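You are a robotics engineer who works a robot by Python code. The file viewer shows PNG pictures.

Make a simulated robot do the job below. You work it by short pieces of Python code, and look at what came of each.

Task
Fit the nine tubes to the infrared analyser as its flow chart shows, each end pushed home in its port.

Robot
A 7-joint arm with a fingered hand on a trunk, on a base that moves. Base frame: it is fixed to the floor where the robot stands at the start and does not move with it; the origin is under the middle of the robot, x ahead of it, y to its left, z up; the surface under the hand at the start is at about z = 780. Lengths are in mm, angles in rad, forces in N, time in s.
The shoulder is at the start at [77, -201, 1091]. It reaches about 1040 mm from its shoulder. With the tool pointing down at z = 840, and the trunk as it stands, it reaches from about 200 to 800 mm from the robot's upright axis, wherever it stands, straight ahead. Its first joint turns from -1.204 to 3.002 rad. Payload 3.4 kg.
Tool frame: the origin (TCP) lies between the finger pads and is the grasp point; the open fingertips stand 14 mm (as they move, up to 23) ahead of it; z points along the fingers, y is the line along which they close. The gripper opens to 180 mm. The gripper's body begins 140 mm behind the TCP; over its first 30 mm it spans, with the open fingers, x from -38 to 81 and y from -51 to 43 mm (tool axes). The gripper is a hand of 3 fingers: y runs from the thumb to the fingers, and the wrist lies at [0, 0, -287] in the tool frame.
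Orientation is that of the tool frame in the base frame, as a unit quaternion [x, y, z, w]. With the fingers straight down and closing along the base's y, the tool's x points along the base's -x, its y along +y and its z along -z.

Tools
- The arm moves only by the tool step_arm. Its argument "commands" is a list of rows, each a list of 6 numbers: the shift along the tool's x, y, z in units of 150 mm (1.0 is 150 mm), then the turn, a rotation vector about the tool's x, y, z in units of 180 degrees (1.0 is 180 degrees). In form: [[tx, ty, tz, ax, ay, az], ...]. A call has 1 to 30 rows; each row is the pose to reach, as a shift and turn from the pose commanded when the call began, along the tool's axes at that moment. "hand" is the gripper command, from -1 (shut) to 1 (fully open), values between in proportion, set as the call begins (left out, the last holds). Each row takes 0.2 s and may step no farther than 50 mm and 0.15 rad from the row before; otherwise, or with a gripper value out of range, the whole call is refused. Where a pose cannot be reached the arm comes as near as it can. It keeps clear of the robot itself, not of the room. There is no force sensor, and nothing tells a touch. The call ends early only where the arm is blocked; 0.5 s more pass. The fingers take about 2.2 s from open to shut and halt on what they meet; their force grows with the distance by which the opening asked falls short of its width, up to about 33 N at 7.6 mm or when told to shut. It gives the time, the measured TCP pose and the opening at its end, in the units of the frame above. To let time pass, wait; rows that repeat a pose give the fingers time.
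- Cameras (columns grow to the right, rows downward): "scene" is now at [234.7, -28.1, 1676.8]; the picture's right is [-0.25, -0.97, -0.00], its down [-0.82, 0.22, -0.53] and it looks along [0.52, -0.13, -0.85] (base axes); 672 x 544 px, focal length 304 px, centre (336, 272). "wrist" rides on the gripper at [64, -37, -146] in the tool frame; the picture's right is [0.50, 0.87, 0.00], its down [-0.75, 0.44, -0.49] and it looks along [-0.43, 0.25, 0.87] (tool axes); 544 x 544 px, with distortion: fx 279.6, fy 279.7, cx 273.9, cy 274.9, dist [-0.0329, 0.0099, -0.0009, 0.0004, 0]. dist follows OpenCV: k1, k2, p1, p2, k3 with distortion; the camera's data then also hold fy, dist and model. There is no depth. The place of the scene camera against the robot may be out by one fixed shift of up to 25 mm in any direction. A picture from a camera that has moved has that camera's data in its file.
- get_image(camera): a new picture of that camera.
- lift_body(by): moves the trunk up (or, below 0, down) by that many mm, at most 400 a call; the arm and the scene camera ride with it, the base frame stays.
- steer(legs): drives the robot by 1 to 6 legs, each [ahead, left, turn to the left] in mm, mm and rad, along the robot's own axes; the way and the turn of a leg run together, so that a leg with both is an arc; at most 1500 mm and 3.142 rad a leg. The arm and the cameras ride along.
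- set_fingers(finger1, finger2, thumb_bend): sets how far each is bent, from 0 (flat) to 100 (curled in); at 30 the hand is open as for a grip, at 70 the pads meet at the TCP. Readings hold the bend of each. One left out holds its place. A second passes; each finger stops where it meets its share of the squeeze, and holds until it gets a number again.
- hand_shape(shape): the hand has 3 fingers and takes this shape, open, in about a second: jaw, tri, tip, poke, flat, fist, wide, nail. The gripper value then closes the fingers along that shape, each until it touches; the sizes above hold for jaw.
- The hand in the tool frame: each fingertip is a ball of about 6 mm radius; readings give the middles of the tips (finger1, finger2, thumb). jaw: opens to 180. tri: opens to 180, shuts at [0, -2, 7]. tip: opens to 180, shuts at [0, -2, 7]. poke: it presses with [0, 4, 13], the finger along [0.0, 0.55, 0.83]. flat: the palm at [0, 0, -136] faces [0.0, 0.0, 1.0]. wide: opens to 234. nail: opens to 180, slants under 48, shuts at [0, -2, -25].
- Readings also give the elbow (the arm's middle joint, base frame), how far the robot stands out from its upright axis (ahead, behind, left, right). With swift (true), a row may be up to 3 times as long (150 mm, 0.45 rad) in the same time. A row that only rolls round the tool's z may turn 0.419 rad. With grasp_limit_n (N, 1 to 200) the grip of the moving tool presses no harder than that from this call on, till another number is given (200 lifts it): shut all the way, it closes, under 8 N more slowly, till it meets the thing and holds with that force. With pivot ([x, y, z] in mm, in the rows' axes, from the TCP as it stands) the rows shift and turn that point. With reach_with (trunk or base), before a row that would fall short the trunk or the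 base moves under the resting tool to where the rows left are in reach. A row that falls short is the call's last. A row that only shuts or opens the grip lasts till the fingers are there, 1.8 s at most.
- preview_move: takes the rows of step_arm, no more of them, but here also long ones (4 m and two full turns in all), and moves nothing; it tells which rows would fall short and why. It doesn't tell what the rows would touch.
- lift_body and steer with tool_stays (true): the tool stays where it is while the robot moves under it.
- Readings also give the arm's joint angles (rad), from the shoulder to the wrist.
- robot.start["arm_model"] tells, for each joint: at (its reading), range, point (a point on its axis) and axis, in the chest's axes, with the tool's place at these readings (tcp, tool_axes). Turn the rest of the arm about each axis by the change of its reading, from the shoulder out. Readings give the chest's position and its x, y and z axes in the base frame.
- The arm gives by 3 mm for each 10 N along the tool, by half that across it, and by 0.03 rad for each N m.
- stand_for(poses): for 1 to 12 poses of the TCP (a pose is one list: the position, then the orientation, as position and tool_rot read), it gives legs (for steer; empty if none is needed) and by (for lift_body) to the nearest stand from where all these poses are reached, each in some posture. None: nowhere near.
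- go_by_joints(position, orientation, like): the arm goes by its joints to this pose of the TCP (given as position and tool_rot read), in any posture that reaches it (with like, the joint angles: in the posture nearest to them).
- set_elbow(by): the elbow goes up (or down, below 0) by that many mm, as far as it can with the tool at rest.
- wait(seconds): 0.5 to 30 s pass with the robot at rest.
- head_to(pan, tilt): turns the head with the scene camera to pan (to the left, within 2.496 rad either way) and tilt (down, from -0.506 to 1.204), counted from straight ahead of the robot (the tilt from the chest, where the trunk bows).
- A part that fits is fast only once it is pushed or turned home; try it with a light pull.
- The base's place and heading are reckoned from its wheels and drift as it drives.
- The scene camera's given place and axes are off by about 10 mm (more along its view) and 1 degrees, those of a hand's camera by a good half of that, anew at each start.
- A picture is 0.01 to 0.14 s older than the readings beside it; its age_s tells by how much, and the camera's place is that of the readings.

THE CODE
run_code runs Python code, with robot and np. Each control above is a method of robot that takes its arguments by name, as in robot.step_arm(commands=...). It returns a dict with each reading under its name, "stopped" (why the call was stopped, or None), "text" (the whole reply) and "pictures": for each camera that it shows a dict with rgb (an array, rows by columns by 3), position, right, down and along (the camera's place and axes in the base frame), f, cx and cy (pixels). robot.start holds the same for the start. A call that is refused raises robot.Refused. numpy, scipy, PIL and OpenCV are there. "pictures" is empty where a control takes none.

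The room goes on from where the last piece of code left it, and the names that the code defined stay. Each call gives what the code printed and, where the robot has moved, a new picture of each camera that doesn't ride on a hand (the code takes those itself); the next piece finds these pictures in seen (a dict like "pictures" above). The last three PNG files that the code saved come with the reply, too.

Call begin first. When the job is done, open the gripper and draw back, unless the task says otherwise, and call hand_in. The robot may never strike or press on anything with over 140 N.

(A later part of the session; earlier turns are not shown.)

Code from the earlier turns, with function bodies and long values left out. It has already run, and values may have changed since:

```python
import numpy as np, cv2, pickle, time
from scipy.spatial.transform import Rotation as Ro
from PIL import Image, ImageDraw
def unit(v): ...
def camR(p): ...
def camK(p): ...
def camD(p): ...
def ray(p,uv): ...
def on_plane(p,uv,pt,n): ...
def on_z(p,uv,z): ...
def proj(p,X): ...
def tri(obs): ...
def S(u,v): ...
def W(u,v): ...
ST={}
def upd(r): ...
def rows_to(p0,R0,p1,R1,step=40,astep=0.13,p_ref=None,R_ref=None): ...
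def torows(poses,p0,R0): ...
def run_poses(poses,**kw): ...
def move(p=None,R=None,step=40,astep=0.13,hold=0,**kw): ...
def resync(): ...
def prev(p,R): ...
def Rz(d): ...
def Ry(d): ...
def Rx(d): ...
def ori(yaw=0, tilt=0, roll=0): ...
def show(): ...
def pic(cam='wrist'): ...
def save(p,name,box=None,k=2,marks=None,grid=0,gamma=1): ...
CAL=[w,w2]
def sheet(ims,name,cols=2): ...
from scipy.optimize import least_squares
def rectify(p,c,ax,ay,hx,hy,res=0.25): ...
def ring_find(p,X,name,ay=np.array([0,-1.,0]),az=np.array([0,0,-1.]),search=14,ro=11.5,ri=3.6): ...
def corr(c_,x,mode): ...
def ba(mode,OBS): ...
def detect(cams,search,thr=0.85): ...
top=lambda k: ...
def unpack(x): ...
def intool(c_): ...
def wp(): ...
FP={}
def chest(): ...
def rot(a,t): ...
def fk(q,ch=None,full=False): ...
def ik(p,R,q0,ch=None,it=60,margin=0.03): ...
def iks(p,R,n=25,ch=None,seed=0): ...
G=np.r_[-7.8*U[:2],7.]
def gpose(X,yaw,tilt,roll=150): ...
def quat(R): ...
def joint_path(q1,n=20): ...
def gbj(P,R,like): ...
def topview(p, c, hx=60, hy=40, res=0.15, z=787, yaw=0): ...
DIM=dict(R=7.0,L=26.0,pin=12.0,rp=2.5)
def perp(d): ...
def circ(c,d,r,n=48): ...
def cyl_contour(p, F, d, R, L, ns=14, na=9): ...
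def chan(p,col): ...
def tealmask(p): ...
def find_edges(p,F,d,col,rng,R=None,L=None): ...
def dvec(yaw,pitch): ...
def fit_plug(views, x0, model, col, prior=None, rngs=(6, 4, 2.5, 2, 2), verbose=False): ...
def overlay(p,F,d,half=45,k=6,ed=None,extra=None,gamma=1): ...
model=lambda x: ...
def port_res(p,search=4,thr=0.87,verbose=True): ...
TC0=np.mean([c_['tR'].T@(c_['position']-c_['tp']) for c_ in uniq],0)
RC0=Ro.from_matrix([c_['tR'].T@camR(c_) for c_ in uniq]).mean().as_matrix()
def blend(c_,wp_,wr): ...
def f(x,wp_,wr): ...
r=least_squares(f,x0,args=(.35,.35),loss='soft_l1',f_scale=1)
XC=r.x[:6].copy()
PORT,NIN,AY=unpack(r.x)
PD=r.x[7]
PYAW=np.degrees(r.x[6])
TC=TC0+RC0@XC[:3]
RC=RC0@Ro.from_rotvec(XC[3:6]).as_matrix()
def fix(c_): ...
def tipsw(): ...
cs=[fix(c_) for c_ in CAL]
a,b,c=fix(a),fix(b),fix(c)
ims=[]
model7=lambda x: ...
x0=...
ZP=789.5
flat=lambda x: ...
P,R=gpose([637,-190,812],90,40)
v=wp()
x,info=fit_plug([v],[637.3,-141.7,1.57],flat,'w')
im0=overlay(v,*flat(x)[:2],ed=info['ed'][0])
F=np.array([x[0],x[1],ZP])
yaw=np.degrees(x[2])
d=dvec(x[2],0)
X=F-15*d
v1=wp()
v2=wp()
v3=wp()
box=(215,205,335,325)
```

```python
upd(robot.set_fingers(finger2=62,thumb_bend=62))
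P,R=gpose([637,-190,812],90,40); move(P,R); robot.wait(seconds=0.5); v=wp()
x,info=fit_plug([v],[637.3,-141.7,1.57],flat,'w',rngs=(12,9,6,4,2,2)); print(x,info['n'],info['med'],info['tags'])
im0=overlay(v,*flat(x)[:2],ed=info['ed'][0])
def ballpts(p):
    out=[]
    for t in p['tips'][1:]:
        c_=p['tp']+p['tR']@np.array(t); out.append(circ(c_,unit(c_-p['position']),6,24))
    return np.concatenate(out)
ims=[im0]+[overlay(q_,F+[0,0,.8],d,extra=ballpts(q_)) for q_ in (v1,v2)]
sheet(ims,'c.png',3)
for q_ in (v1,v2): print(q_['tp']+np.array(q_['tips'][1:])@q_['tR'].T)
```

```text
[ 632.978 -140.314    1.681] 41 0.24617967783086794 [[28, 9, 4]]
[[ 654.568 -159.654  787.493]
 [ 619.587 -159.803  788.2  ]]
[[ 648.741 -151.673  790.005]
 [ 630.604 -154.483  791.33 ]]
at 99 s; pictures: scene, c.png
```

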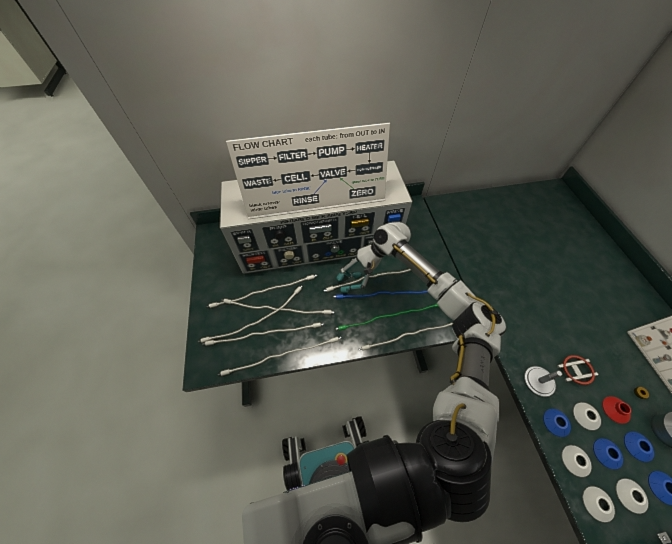

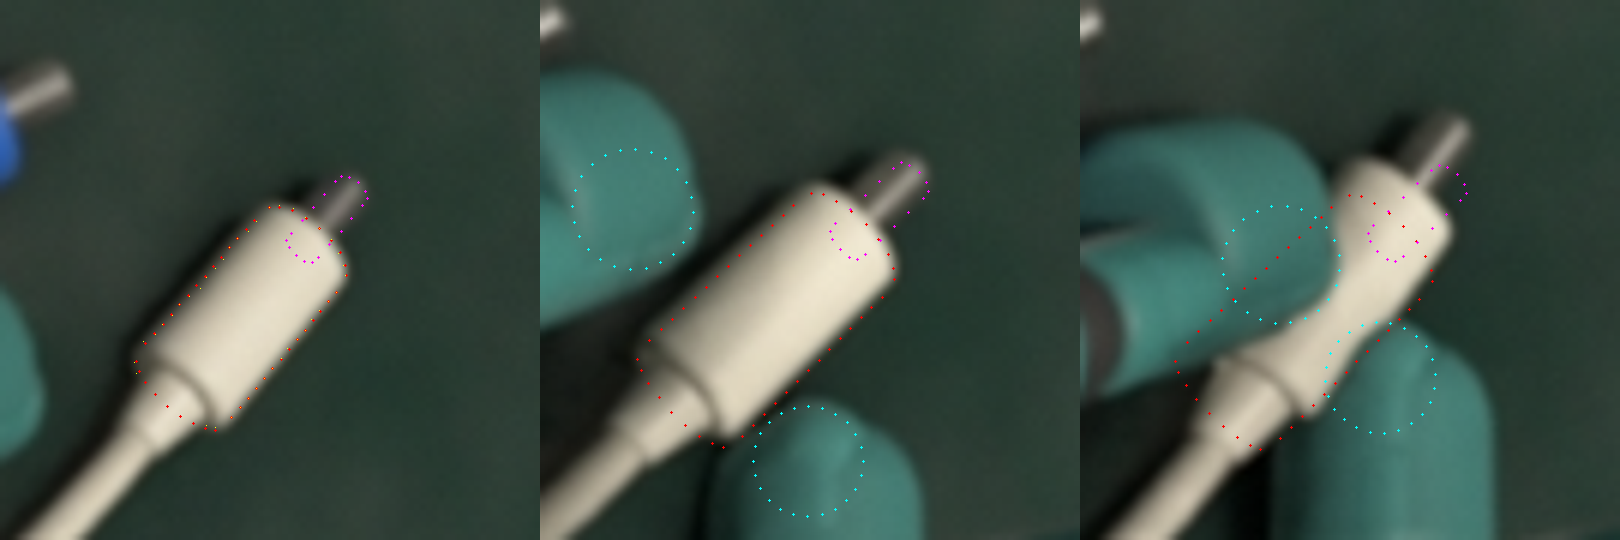

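```python
F=np.array([x[0],x[1],ZP]); yaw=np.degrees(x[2]); d=dvec(x[2],0); X=F-15*d
move(*gpose(X+[0,0,18],yaw,40)); move(*gpose(X+[0,0,2.5],yaw,40),step=10)
upd(robot.set_fingers(finger2=65,thumb_bend=65)); print(ST['r']['fingertips'])
move(*gpose(X+[0,0,-0.5],yaw,40)); vs=[wp()]
def gap():
    t=np.array(ST['r']['fingertips']); return np.linalg.norm(t[1]-t[2])
for bb in (66,66.7,67.4):
    upd(robot.set_fingers(finger2=bb,thumb_bend=bb)); robot.wait(seconds=0.5); vs.append(wp()); print(bb,ST['r']['fingertips'][1:],round(gap(),1),tipsw()[1:,2])
move(*gpose(X+[0,0,8],yaw,40),step=4); robot.wait(seconds=1); vs.append(wp()); print(ST['r']['fingertips'][1:],gap())
move(*gpose(X+[0,0,40],yaw,40),step=8); robot.wait(seconds=1); vs.append(wp()); print(ST['r']['fingertips'][1:],gap())
sheet([save(q_,None,box=box,k=4) for q_ in vs],'c.png',3)
```

```text
[[-37.9, -22.2, -70.3], [-16.3, 9.5, 6.3], [-0.7, -17.1, 6.5]]
66 [[-14.2, 7.5, 7.2], [0.9, -15.7, 6.7]] 27.7 [789.055 790.452]
66.7 [[-14.2, 7.5, 7.2], [0.9, -15.7, 6.7]] 27.7 [789.055 790.452]
67.4 [[-11.3, 7.3, 7.4], [-0.6, -13.0, 6.5]] 23.0 [790.46  790.631]
[[-11.3, 7.3, 7.4], [-0.6, -13.0, 6.5]] 22.964973328963392
[[-11.3, 7.3, 7.4], [-0.6, -13.0, 6.5]] 22.964973328963392
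at 112 s; pictures: scene, c.png
```

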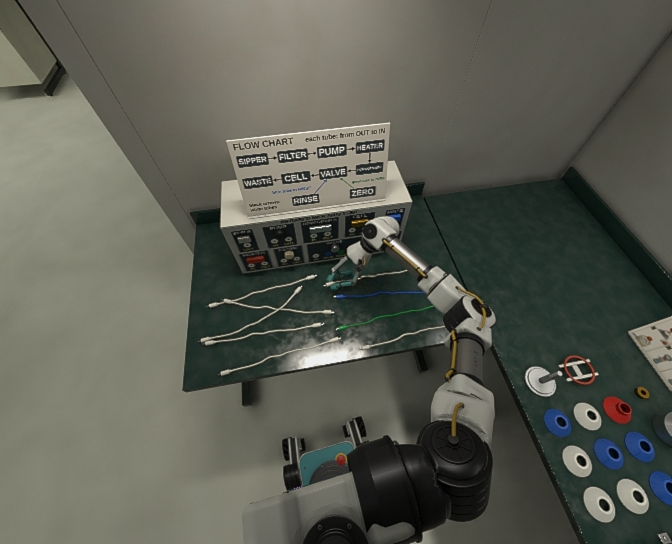

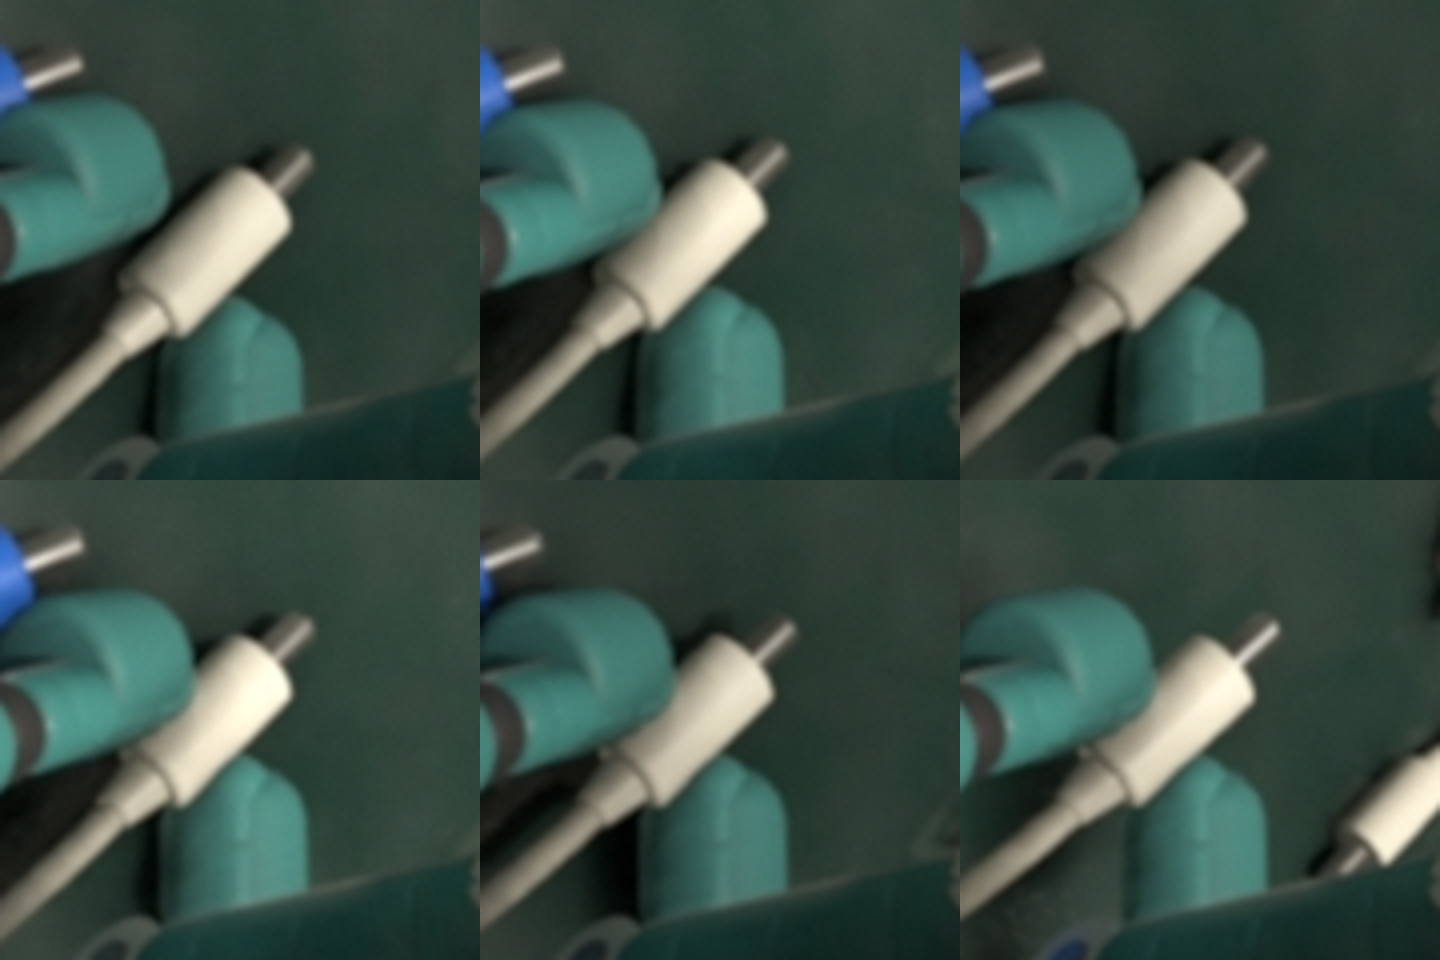

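```python
TILT=40
LAT=np.array([-0.5,np.sqrt(3)/2,0])
def hand_axes(tilt):
    R=ori(0,tilt,150); return R.T   # columns: forward, left, up in tool axes
def inhand_model(H,tilt):
    A=hand_axes(tilt)
    def m(x): # x: forward of F from G, lateral and up offset at pinch, yaw, pitch
        d=A@dvec(x[3],x[4]); return G+A@np.array([0,x[1],x[2]])+d*x[0],d,DIM['R'],DIM['L']
    return m
def to_x(F,d,tilt):
    A=hand_axes(tilt); dl=A.T@d; Fl=A.T@(F-G); t=Fl[0]/dl[0]; o=Fl-t*dl
    return np.array([t,o[1],o[2],np.arctan2(dl[1],dl[0]),np.arcsin(dl[2])])
g=vs[3]
xf,info=fit_plug([g],x,flat,'w'); Fw,dw,_,_=flat(xf); print(xf,info['n'],info['med'],info['tags'])
H0=to_x(g['tR'].T@(Fw-g['tp']),g['tR'].T@dw,TILT); print(H0[:3],np.degrees(H0[3:]))
SIG=np.array([2,0.4,0.7,np.radians(1.5),np.radians(6)])
def track(p,H0,col,sig=SIG,start=None):
    m=inhand_model(None,TILT)
    x,info=fit_plug([intool(p)],H0 if start is None else start,m,col,prior=lambda x:(x-H0)/sig*1.0,rngs=(5,3,2,2))
    return x,info,m(x)[:2]
for q_ in vs[3:]:
    h,info,_=track(q_,H0,'w'); print(h[:3],np.degrees(h[3:]),info['n'],info['med'],info['tags'])
def ins_pose(port,gap_,Ft,dt,tilt=None,dyaw=0,off=(0,0)):
    # pose with the plug's front face gap_ from the panel and its axis on the port's axis
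    R=ori(PYAW+dyaw,TILT if tilt is None else tilt,150); dw=R@dt
    ax=np.cross(dw,NIN); R=Ro.from_rotvec(ax/max(np.linalg.norm(ax),1e-9)*np.arcsin(np.linalg.norm(ax))).as_matrix()@R
    return PORT[port]-NIN*gap_+AY*off[0]+np.array([0,0,off[1]])-R@Ft,R
h,info,(Ft,dt)=track(vs[-1],H0,'w')
P,R=ins_pose('VAL_I',70,Ft,dt); print(prev(P+[0,0,15],R)[:200])
move(P+[0,0,15],R,step=20,astep=0.08); P,R=ins_pose('VAL_I',31,Ft,dt); move(P,R,step=10); robot.wait(seconds=0.5); v=wp(); show()
h,info,(Ft,dt)=track(v,H0,'w'); print(h[:3],np.degrees(h[3:]),info['n'],info['med'],info['tags'])
port_res(v)
save(v,'w.png'); overlay(intool(v),Ft,dt,half=70,k=6,ed=info['ed'][0]).save('c.png')
```

```text
[ 632.6   -138.579    1.679] 20 0.23768747331290596 [[10, 9, 1]]
[17.436  0.362  1.043] [ 0.092 -0.157]
[17.38   0.376  1.078] [0.104 0.232] 20 0.19667039585883989 [[10, 9, 1]]
[17.445  0.396  1.081] [0.213 1.368] 19 0.23976378428714545 [[9, 9, 1]]
[17.467  0.333  1.071] [-0.112  3.655] 21 0.23439107381621285 [[10, 9, 2]]
every row is in reach
fingertips at the last pose, as now bent (base frame): [[610.0, -116.0, 884.0], [685.0, -134.0, 845.0], [686.0, -111.0, 845.0]]
p [ 727.  -124.9  838.4] z [ 0.588 -0.044 -0.808] w 70.9 bend [100.0, 68.0, 67.0] tips [[-37.9, -22.2, -70.3], [-9.8, 6.1, 5.5], [0.0, -12.4, 7.5]] q [0.81, 0.473, -1.031, 1.703, 0.339, -1.412, 2.093] elbow [291.0, -352.2, 998.8] t 118.4
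[17.436  0.362  1.043] [ 0.092 -0.157] 0 9 [[0, 0, 0]]
   FILT_O ds,dz 0.25 1.25 px [ 1.234 -0.325] 0.94
   VAL_I ds,dz -0.5 1.5 px [ 1.068 -0.632] 0.93
at 119 s; pictures: scene, w.png, c.png
```

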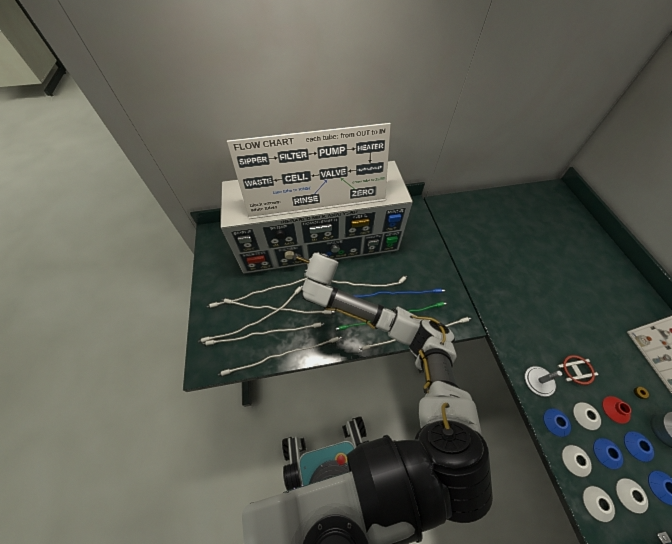

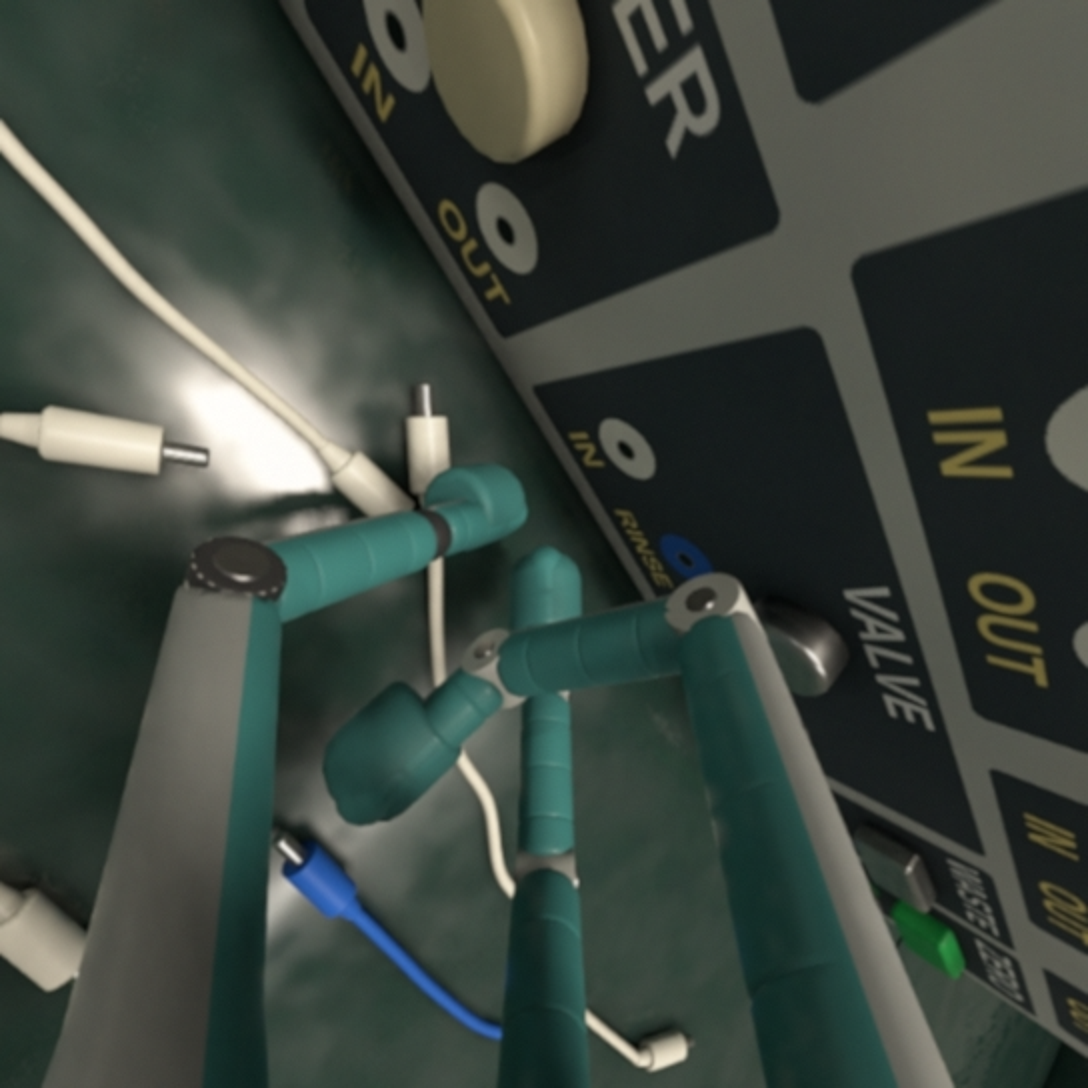

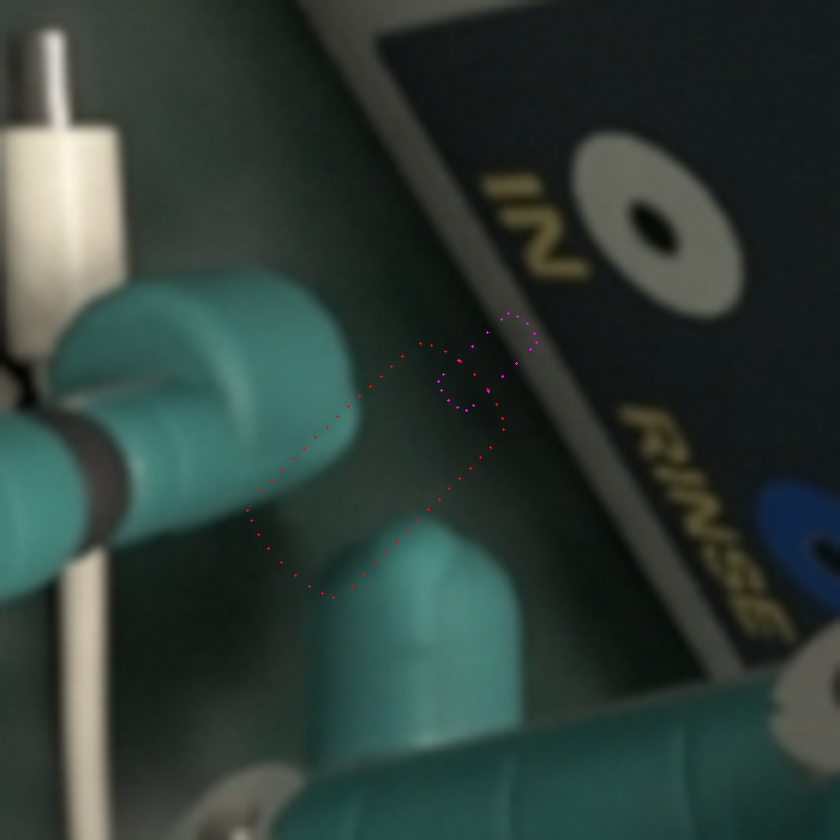

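```python
move(ST['cp']+[-50,0,50],step=20); upd(robot.set_fingers(finger2=62,thumb_bend=62))
def locate(F0,yaw0,col,tilt=None,back=48,up=22,rngs=(12,9,6,4,2,2)):
    tilt=TILT if tilt is None else tilt
    d=dvec(np.radians(yaw0),0); X=np.array([F0[0],F0[1],ZP])-back*d+[0,0,up]
    if not move(*gpose(X,yaw0,tilt),step=30): raise Exception('move')
    robot.wait(seconds=0.5); v=wp()
    x,info=fit_plug([v],[F0[0],F0[1],np.radians(yaw0)],flat,col,rngs=rngs); print('loc',x[:2],round(np.degrees(x[2]),1),info['n'],round(info['med'],2),info['tags'])
    return x,overlay(v,*flat(x)[:2],ed=info['ed'][0]),v
def pinch(x,back=15,dz=-0.5,bend=67,tilt=None):
    tilt=TILT if tilt is None else tilt
    F=np.array([x[0],x[1],ZP]); yaw=np.degrees(x[2]); d=dvec(x[2],0); X=F-back*d
    move(*gpose(X+[0,0,18],yaw,tilt)); move(*gpose(X+[0,0,2.5],yaw,tilt),step=10)
    upd(robot.set_fingers(finger2=65,thumb_bend=65))
    move(*gpose(X+[0,0,dz],yaw,tilt))
    upd(robot.set_fingers(finger2=bend,thumb_bend=bend))
    return X,yaw
move(*gpose([590,-210,870],80,40))
x,im0,v=locate([598,-166],80,'b')
X,yaw=pinch(x); g=wp(); vs=[g]; print(ST['r']['t'],ST['r']['fingertips'][1:],gap(),tipsw()[1:,2])
move(*gpose(X+[0,0,12],yaw,40),step=6)
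for i in range(7):
    vs.append(wp()); print(ST['r']['t'],ST['r']['fingertips'][1:],round(gap(),1)); robot.wait(seconds=3)
sheet([save(q_,None,box=box,k=3.3) for q_ in vs],'c.png',4)
```

```text
loc [ 597.466 -167.548] 79.0 40 0.24 [[28, 9, 3]]
130.7 [[-6.9, 3.9, 5.4], [-0.2, -18.2, 5.0]] 23.096753018552196 [791.952 788.949]
131.9 [[-6.9, 3.9, 5.4], [-0.8, -18.6, 6.9]] 23.4
131.9 [[-6.9, 3.9, 5.4], [-0.8, -18.6, 6.9]] 23.4
131.9 [[-6.9, 3.9, 5.4], [-0.8, -18.6, 6.9]] 23.4
131.9 [[-6.9, 3.9, 5.4], [-0.8, -18.6, 6.9]] 23.4
131.9 [[-6.9, 3.9, 5.4], [-0.8, -18.6, 6.9]] 23.4
131.9 [[-6.9, 3.9, 5.4], [-0.8, -18.6, 6.9]] 23.4
131.9 [[-6.9, 3.9, 5.4], [-0.8, -18.6, 6.9]] 23.4
at 153 s; pictures: scene, c.png
```

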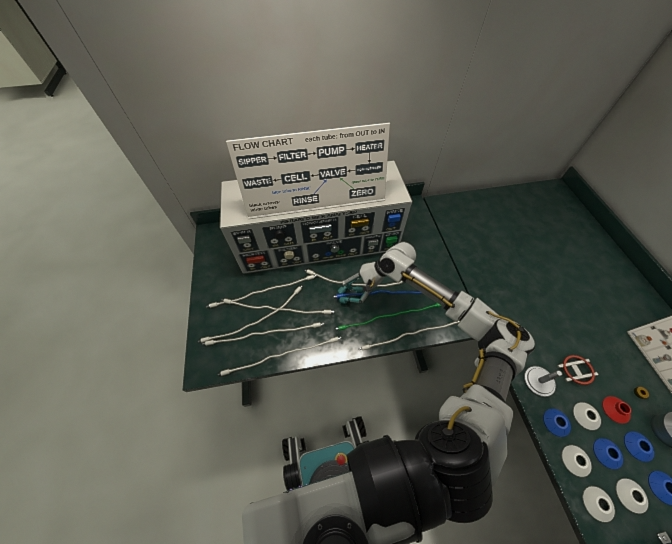

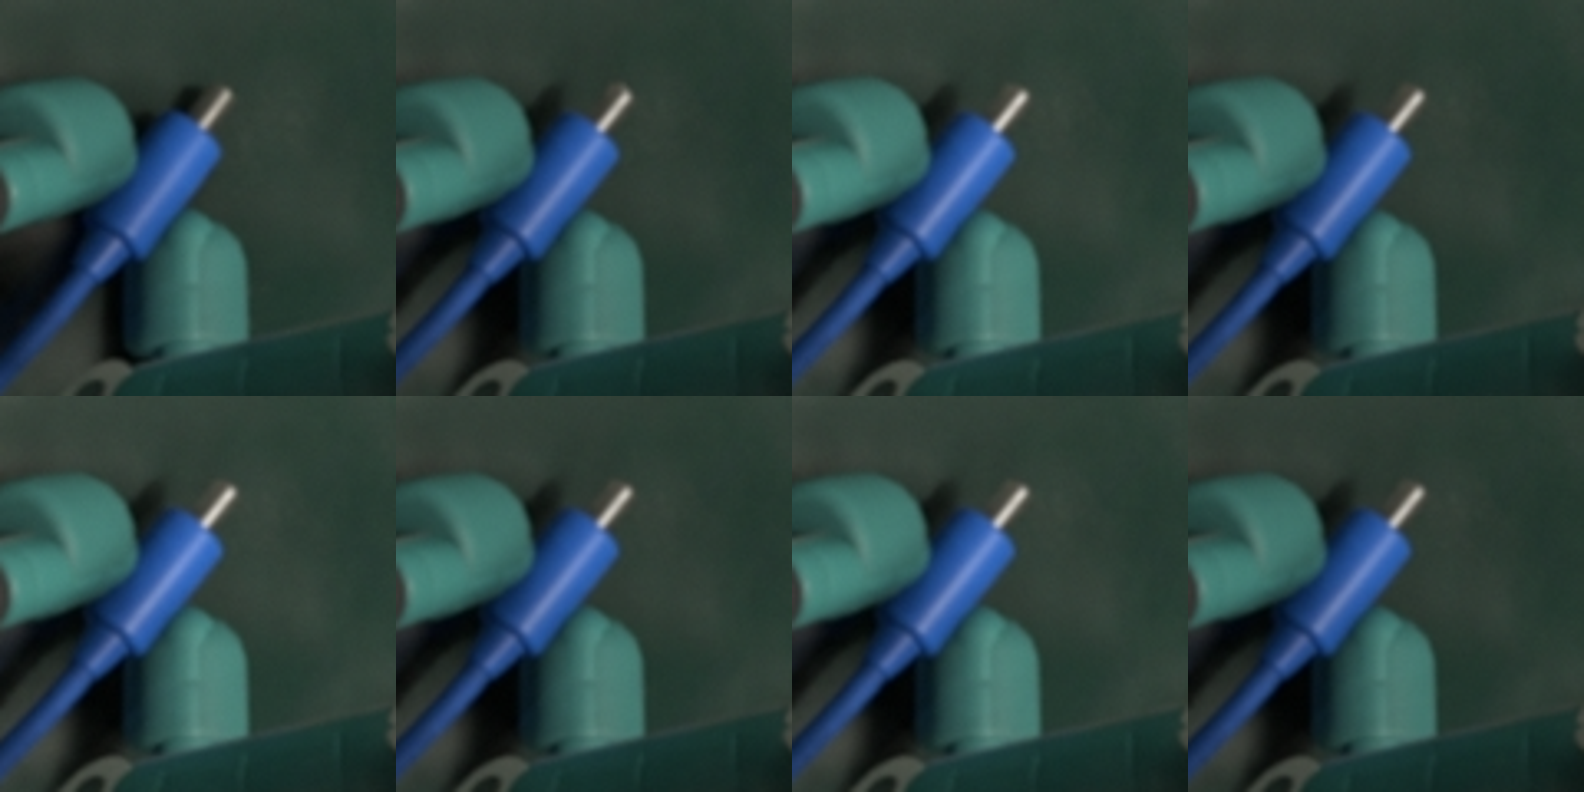

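```python
def wp(settle=True):
    if settle: upd(robot.wait(seconds=0.5))
    return fix(pic('wrist'))
def tp(): return (ST['r']['t'],ST['r']['bend'],ST['r']['fingertips'][1:],round(gap(),1))
vs=[wp()]; print(tp())
for dy in (-15,-30,-45,-60,-75):
    move(*gpose(X+[0,0,14],yaw+dy,40),astep=0.07); vs.append(wp()); print(dy,tp())
    if gap()<21.5: break
sheet([save(q_,None,box=(175,185,355,365),k=2.6) for q_ in vs],'c.png',3)
```

```text
(153.4, [100.0, 69.0, 64.0], [[-6.9, 3.9, 5.4], [-0.8, -18.6, 6.9]], np.float64(23.4))
-15 (155.3, [100.0, 69.0, 64.0], [[-6.9, 3.9, 5.4], [-0.8, -18.6, 6.9]], np.float64(23.4))
-30 (157.6, [100.0, 69.0, 64.0], [[-6.9, 3.9, 5.4], [-0.8, -18.6, 6.9]], np.float64(23.4))
-45 (159.6, [100.0, 69.0, 64.0], [[-6.9, 3.9, 5.4], [-0.8, -18.6, 6.9]], np.float64(23.4))
-60 (161.5, [100.0, 69.0, 64.0], [[-6.9, 3.9, 5.4], [-0.8, -18.6, 6.9]], np.float64(23.4))
-75 (163.9, [100.0, 69.0, 64.0], [[-6.9, 3.9, 5.4], [-0.8, -18.6, 6.9]], np.float64(23.4))
at 164 s; pictures: scene, c.png
```

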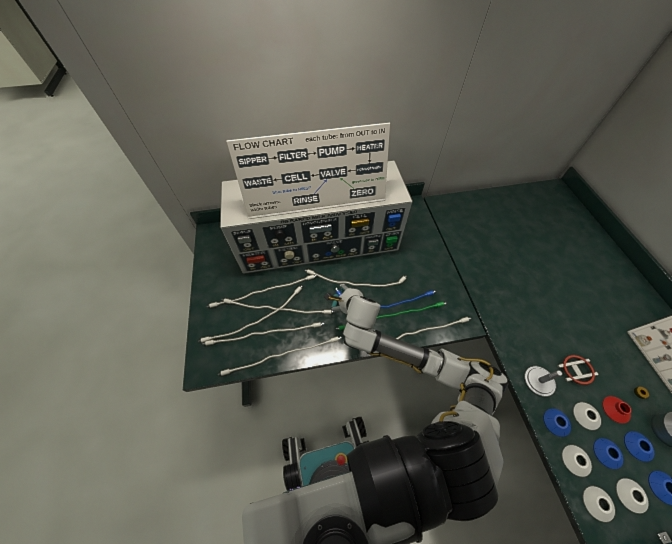

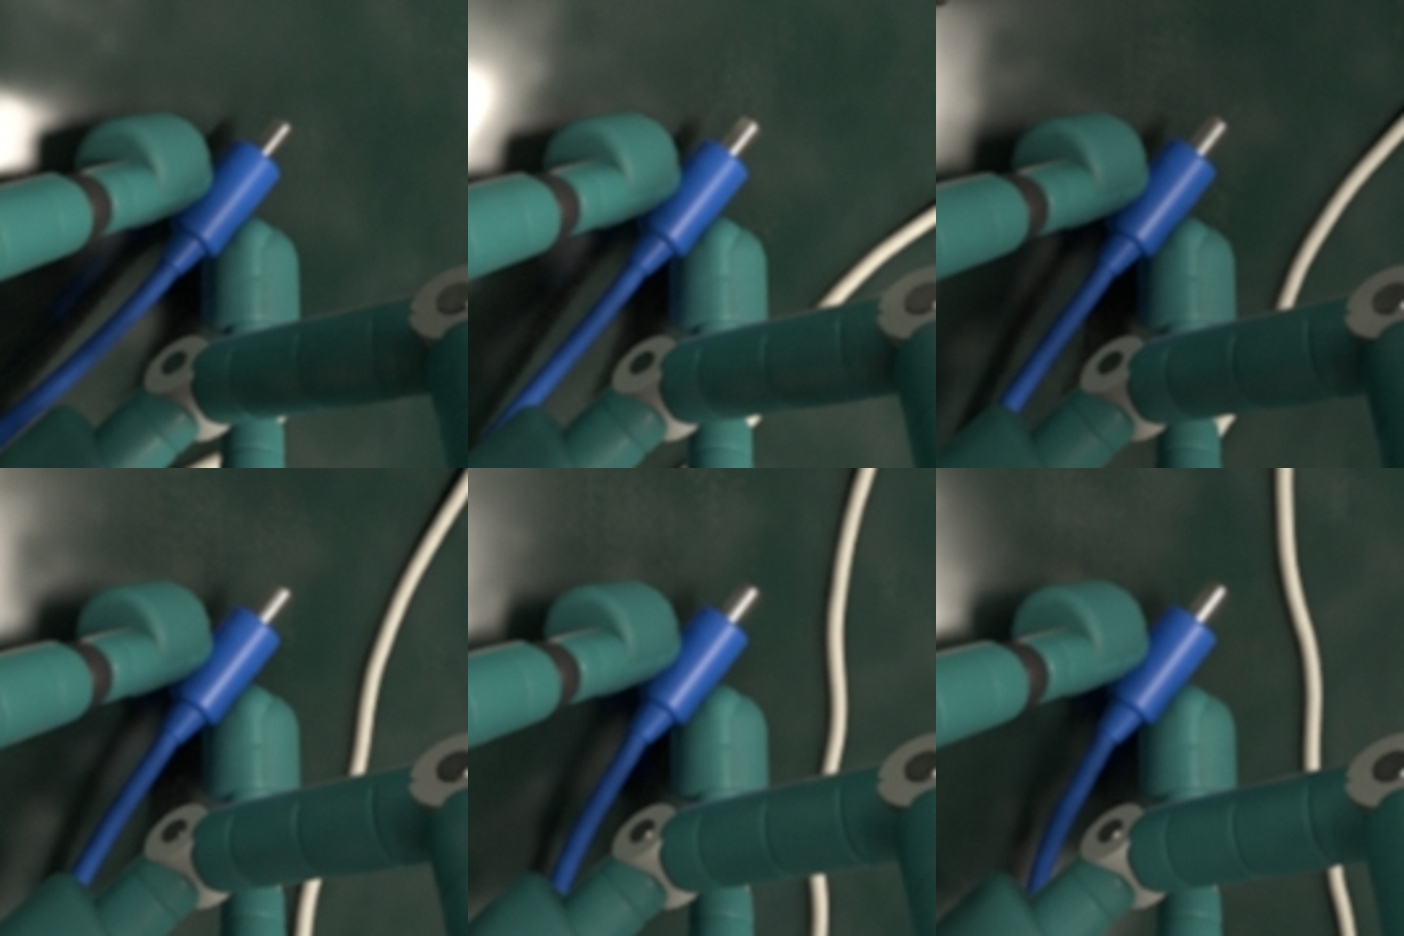

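```python
xf,info=fit_plug([g],x,flat,'b'); Fw,dw,_,_=flat(xf); print(xf,info['n'],info['med'],info['tags'])
H0=to_x(g['tR'].T@(Fw-g['tp']),g['tR'].T@dw,TILT); print(H0[:3],np.degrees(H0[3:]))
def rep(h,info): print('  h',h[:3].round(1),np.degrees(h[3:]).round(1),info['n'],round(info['med'],2),info['tags'])
for q_ in [g]+vs:
    h,info,_=track(q_,H0,'b'); rep(h,info)
ims=[]
for dz in (25,41,55):
    move(*gpose(X+[0,0,dz],-4,40),step=8,astep=0.07); v=wp(); print(dz,tp()); h,info,(Ft,dt)=track(v,H0,'b',start=h); rep(h,info)
    ims.append(overlay(intool(v),Ft,dt,half=45,k=5,ed=info['ed'][0]))
sheet(ims,'c.png',3)
```

```text
[ 590.659 -165.941    1.468] 23 0.20605410529310078 [[10, 9, 4]]
[15.559  5.337  1.981] [ 5.235 -0.312]
  h [15.4  5.3  2.1] [ 5.3 -1.3] 22 0.27 [[10, 9, 3]]
  h [15.4  5.2  2.2] [ 5.2 -0.8] 23 0.21 [[10, 9, 4]]
  h [15.3  5.2  2.2] [ 5.1 -0.1] 22 0.17 [[10, 9, 3]]
  h [15.4  5.3  2.1] [ 5.3 -0.4] 22 0.25 [[9, 9, 4]]
  h [15.5  5.3  2. ] [ 5.4 -0.4] 16 0.25 [[5, 8, 3]]
  h [15.5  5.4  2. ] [ 5.5 -0.2] 17 0.26 [[7, 8, 2]]
  h [15.8  5.3  2. ] [ 5.6 -0.8] 22 0.37 [[9, 9, 4]]
25 (166.8, [100.0, 69.0, 64.0], [[-6.9, 3.9, 5.4], [-0.8, -18.6, 6.9]], np.float64(23.4))
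  h [15.6  5.3  2. ] [5.5 0.2] 21 0.28 [[9, 9, 3]]
41 (168.4, [100.0, 69.0, 64.0], [[-6.9, 3.9, 5.4], [-0.8, -18.6, 6.9]], np.float64(23.4))
  h [15.6  5.3  2.1] [5.4 0.6] 19 0.27 [[8, 9, 2]]
55 (169.8, [100.0, 69.0, 64.0], [[-6.9, 3.9, 5.4], [-0.8, -18.6, 6.9]], np.float64(23.4))
  h [15.7  5.3  2. ] [5.4 2. ] 22 0.26 [[9, 9, 4]]
at 170 s; pictures: scene, c.png
```

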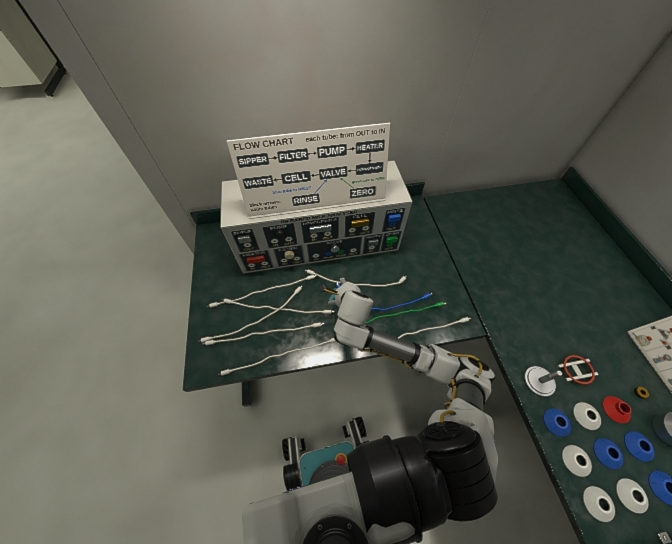

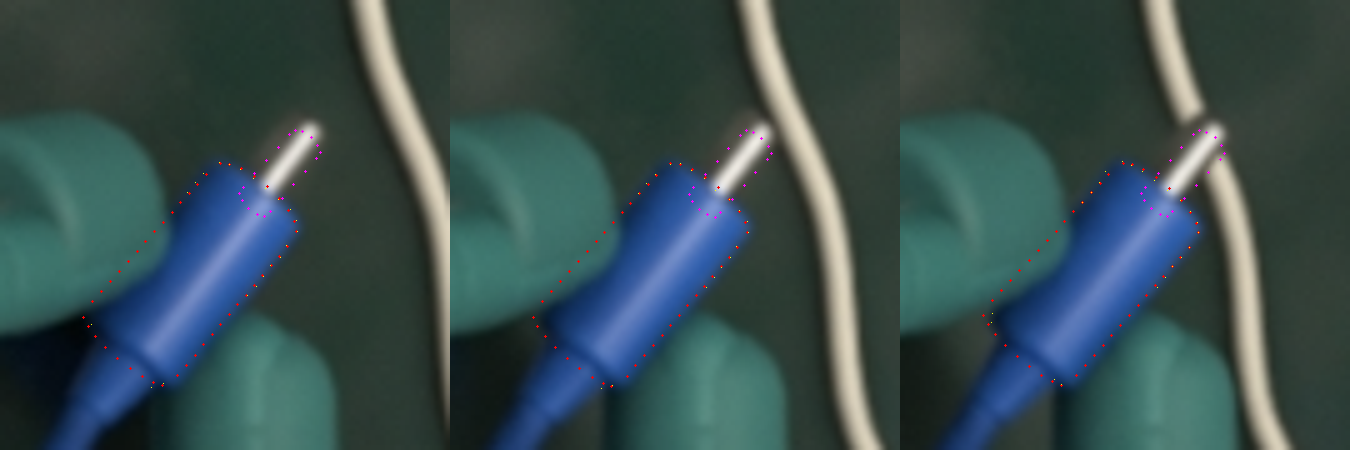

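```python
DIM.update(pin=12,rp=2.9)
def tipmid():
    t=np.array(ST['r']['fingertips']); return hand_axes(TILT).T@((t[1]+t[2])/2-G)
print(tipmid())
H0[1]=4.8; H0[2]=0.8
def refine_cam(v,prior=(0.7,0.002),verbose=False):
    # adjust the pose of this picture so that the ports it shows fall on their places
    pr=port_res(v,verbose=verbose,thr=0.86)
    if not pr: return v,0
    X_=np.array([PORT[k] for k in pr]); uv=np.array([o[1] for o in pr.values()])
    def mk(x):
        d=dict(v); R=Ro.from_rotvec(x[3:]).as_matrix()@v['tR']; P=v['tp']+x[:3]
        d['tp'],d['tR']=P,R; d['position']=P+R@TC; d['right'],d['down'],d['along']=(R@RC).T; return d
    r=least_squares(lambda x:np.r_[(np.atleast_2d(proj(mk(x),X_))-uv).ravel()/0.3,x[:3]/prior[0],x[3:]/prior[1]],np.zeros(6),loss='soft_l1',x_scale=[1,1,1,.003,.003,.003])
    return mk(r.x),len(pr)
def rel(v,Ft,dt,port):
    Fw=v['tp']+v['tR']@Ft; dw=v['tR']@dt; tip=Fw+dw*DIM['pin']-PORT[port]
    return np.array([tip@NIN,tip@AY,tip[2]]),np.degrees([dw@AY,dw[2]])
P,R=ins_pose('VAL_R',70,Ft,dt); move(P+[0,0,10],R,step=15,astep=0.07); v=wp(); print(tp()); h,info,(Ft,dt)=track(v,H0,'b'); rep(h,info)
if info['n']>10:
    P,R=ins_pose('VAL_R',27,Ft,dt); move(P,R,step=10); v=wp(); print(tp()); h,info,(Ft,dt)=track(v,H0,'b',start=h); rep(h,info)
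    print(rel(v,Ft,dt,'VAL_R')); v2,n=refine_cam(v,verbose=True); print(n,rel(v2,Ft,dt,'VAL_R'))
save(v,'w.png'); overlay(intool(v),Ft,dt,half=70,k=6,ed=info['ed'][0],gamma=0.7).save('c.png')
```

```text
[0.059 4.44  1.159]
(172.2, [100.0, 69.0, 64.0], [[-6.9, 3.9, 5.4], [-0.8, -18.6, 6.9]], np.float64(23.4))
  h [16.3  4.7  0.9] [5.3 1.7] 23 0.27 [[10, 9, 4]]
(174.3, [100.0, 69.0, 64.0], [[-6.9, 3.9, 5.4], [-0.8, -18.6, 6.9]], np.float64(23.4))
  h [16.3  4.8  0.9] [5.5 4.2] 22 0.43 [[9, 9, 4]]
(array([-14.253,   0.643,   0.308]), array([-0.249,  2.414]))
   VAL_I ds,dz 0.5 1.5 px [1.746 0.104] 0.93
   VAL_R ds,dz 0.25 1.5 px [1.592 0.179] 0.94
2 (array([-14.763,   0.039,  -0.305]), array([-0.264,  2.404]))
at 174 s; pictures: scene, w.png, c.png
```

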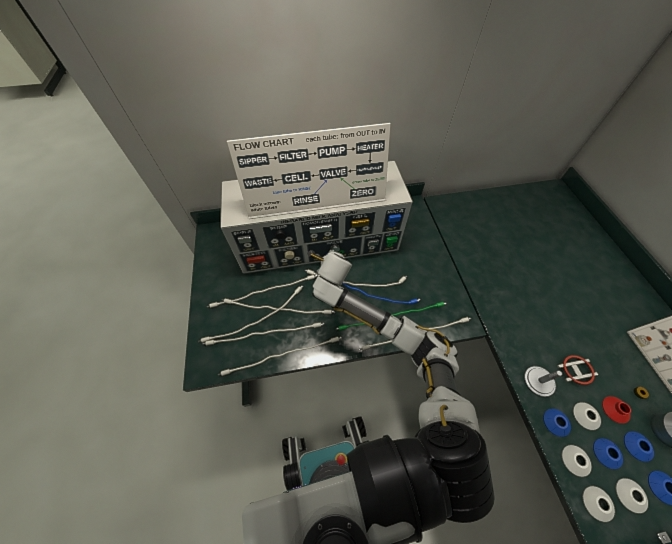

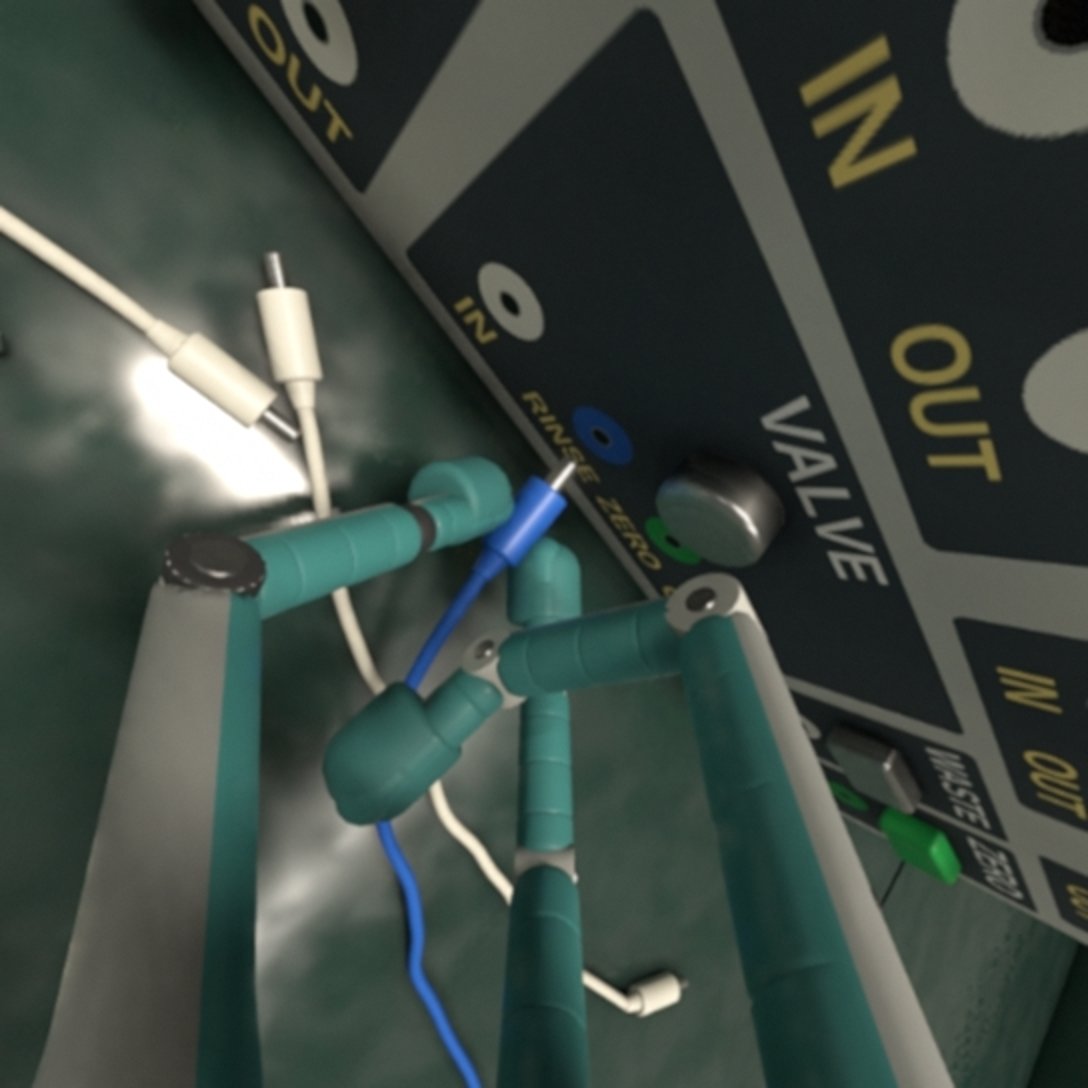

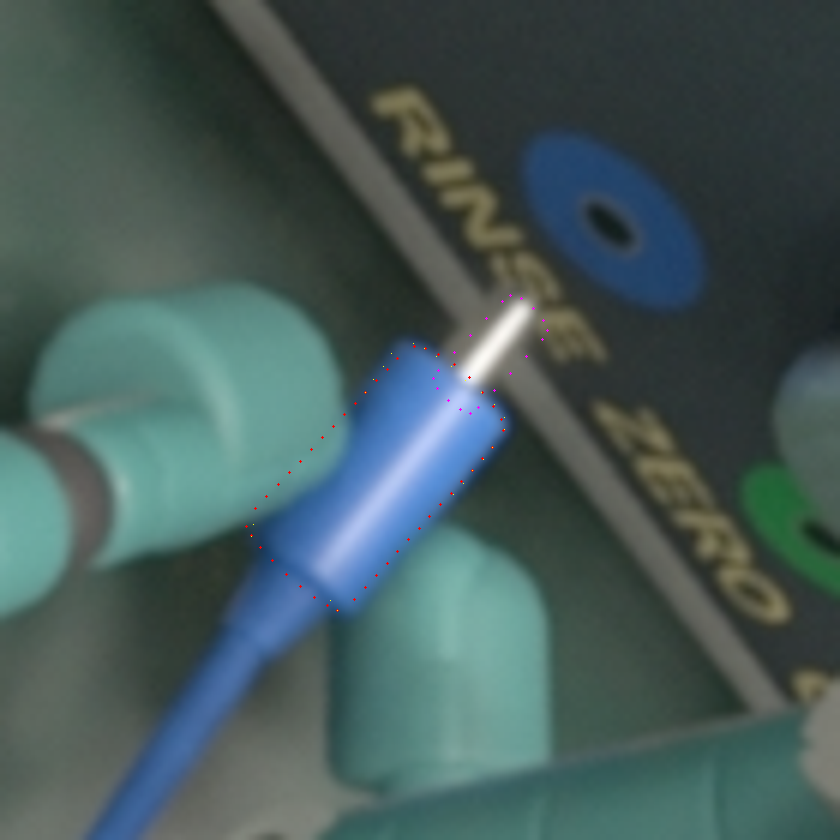

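```python
def chan(p,col):
    a=p['rgb'].astype(np.float32); R_,G_,B_=a[...,0],a[...,1],a[...,2]
    if col=='w': return 110*np.log(R_+25)
    if col=='b': return 130*(B_-G_)/(B_+G_+50)
    return 130*(G_-B_)/(B_+G_+50)
ZB=0.3
flat=lambda x:(np.array([x[0],x[1],ZP+ZB]),dvec(x[2],0),DIM['R'],DIM['L'])
for nm,x0,col,views in [('w1',[637.3,-141.7,791,1.58],'w',[c,b,cs[2],cs[0],cs[7],cs[6],fix(FP[66])]),('blue',[597,-166,790,np.radians(80)],'b',[c,b,cs[2],cs[0],cs[7],cs[6],cs[8],fix(FP[66])]),('w4',[669,-42,791,np.radians(-52)],'w',[b,c,cs[3],cs[0],cs[7],cs[8]])]:
    x_,info=fit_plug(views,x0+[7,25],model,col,rngs=(6,4,2,2)); print(nm,x_,info['n'],info['med'])
DIM.update(R=7.0,L=25.5)
xf,info=fit_plug([g],xf,flat,'b'); Fw,dw,_,_=flat(xf); print(xf,info['n'],info['med'],info['tags'])
H0=to_x(g['tR'].T@(Fw-g['tp']),g['tR'].T@dw,TILT); print(H0[:3],np.degrees(H0[3:]))
im0=overlay(g,Fw,dw,half=45,k=8,ed=info['ed'][0],gamma=0.7)
h,info,(Ft,dt)=track(v,H0,'b',start=h); rep(h,info); print(rel(v2,Ft,dt,'VAL_R'))
sheet([im0,overlay(intool(v),Ft,dt,half=45,k=8,ed=info['ed'][0],gamma=0.7)],'c.png')
```

```text
w1 [ 638.705 -140.297  788.015    1.582    7.413   26.494] 252 0.4538335072868567
blue [ 598.327 -165.64   788.241    1.388    7.832   25.774] 281 0.45310603676387656
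w4 [670.114 -42.255 788.638  -0.906   7.365  25.98 ] 229 0.24070364855877485
[ 590.811 -165.239    1.549] 20 0.2327508290881204 [[9, 9, 2]]
[16.452  3.932  1.487] [ 9.831 -0.329]
  h [16.2  3.9  2.7] [9.7 3.4] 18 0.33 [[6, 9, 3]]
(array([-14.871,  -1.178,   1.105]), array([-4.437,  1.551]))
at 174 s; pictures: c.png
```

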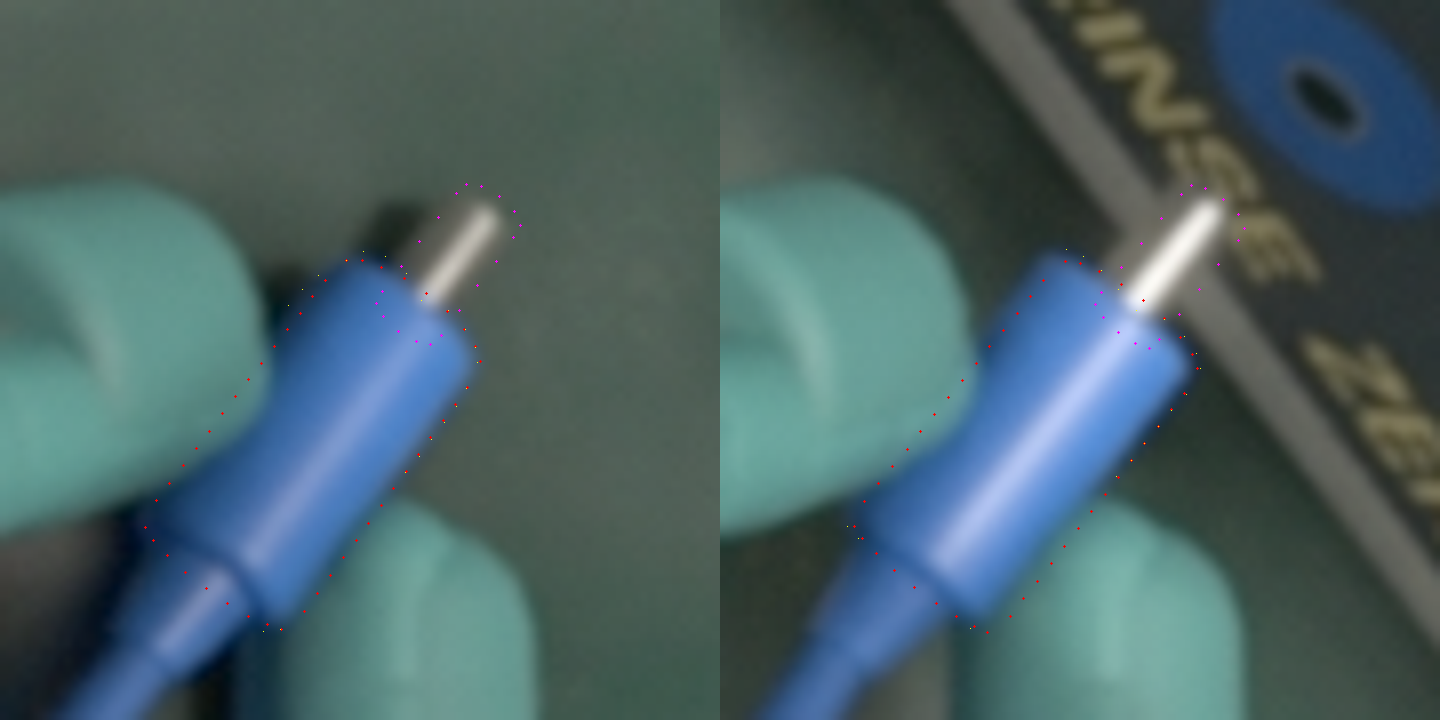

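```python
def chan(p,col):
    a=p['rgb'].astype(np.float32); R_,G_,B_=a[...,0],a[...,1],a[...,2]
    if col=='w': return 200*np.log(R_+110)
    if col=='b': return 230*(B_-G_)/(B_+G_+170)
    return 230*(G_-B_)/(B_+G_+170)
H0=np.array([16.3,4.3,1.0,np.radians(7.8),0])
h,info,(Ft,dt)=track(v,H0,'b'); rep(h,info); e,ang=rel(v2,Ft,dt,'VAL_R'); print(e,ang)
P0_,R0_=ST['cp'].copy(),ST['cR'].copy()
P0_=P0_-AY*e[1]-np.array([0,0,e[2]])-NIN*e[0]   # pin tip on the panel's face
ims=[]
for dep in (-3,1,4,7):
    move(P0_+NIN*dep,R0_,step=4); v=wp(); h,info,(Ft_,dt_)=track(v,H0,'b',start=h); rep(h,info)
    print(dep,'arm err',(ST['p']-ST['cp'])@NIN,rel(v,Ft_,dt_,'VAL_R'),tp())
    ims.append(save(v,None,box=(220,195,340,315),k=5,gamma=0.8))
    if h[0]<H0[0]-2 or abs(h[4])>0.25: break
sheet(ims,'c.png')
```

```text
h [16.4  4.3  1.7] [7.8 5.1] 20 0.24 [[7, 9, 4]]
[-14.728  -0.573   0.923] [-2.498  3.235]
  h [16.6  4.3  1.2] [7.8 4.4] 23 0.42 [[10, 9, 4]]
-3 arm err -0.19593267849365276 (array([-3.269, -1.205,  0.08 ]), array([-2.41 ,  2.635])) (175.9, [100.0, 69.0, 64.0], [[-6.9, 3.9, 5.4], [-0.8, -18.6, 6.9]], np.float64(23.4))
  h [15.9  4.2  1.2] [7.8 1.5] 22 0.29 [[9, 9, 4]]
1 arm err -0.18761482757408804 (array([-0.039, -0.222, -1.573]), array([-2.523, -0.345])) (177.3, [100.0, 69.0, 64.0], [[-6.9, 3.9, 5.4], [-0.8, -18.6, 6.9]], np.float64(23.4))
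  h [15.2  4.2  1.1] [7.7 7.3] 21 0.32 [[8, 9, 4]]
4 arm err 1.6288446397828285 (array([3.802, 0.036, 0.934]), array([-2.318,  5.625])) (178.5, [100.0, 69.0, 65.0], [[-6.9, 3.9, 5.4], [0.3, -17.2, 7.9]], np.float64(22.4))
  h [13.1  4.8  0.9] [ 7.8 11.7] 21 0.27 [[8, 9, 4]]
7 arm err 1.7024281626756492 (array([4.461, 0.494, 3.062]), array([-2.406,  9.908])) (180.5, [100.0, 69.0, 65.0], [[-8.8, 2.9, 5.8], [0.3, -17.2, 7.9]], np.float64(22.2))
at 180 s; pictures: scene, c.png
```

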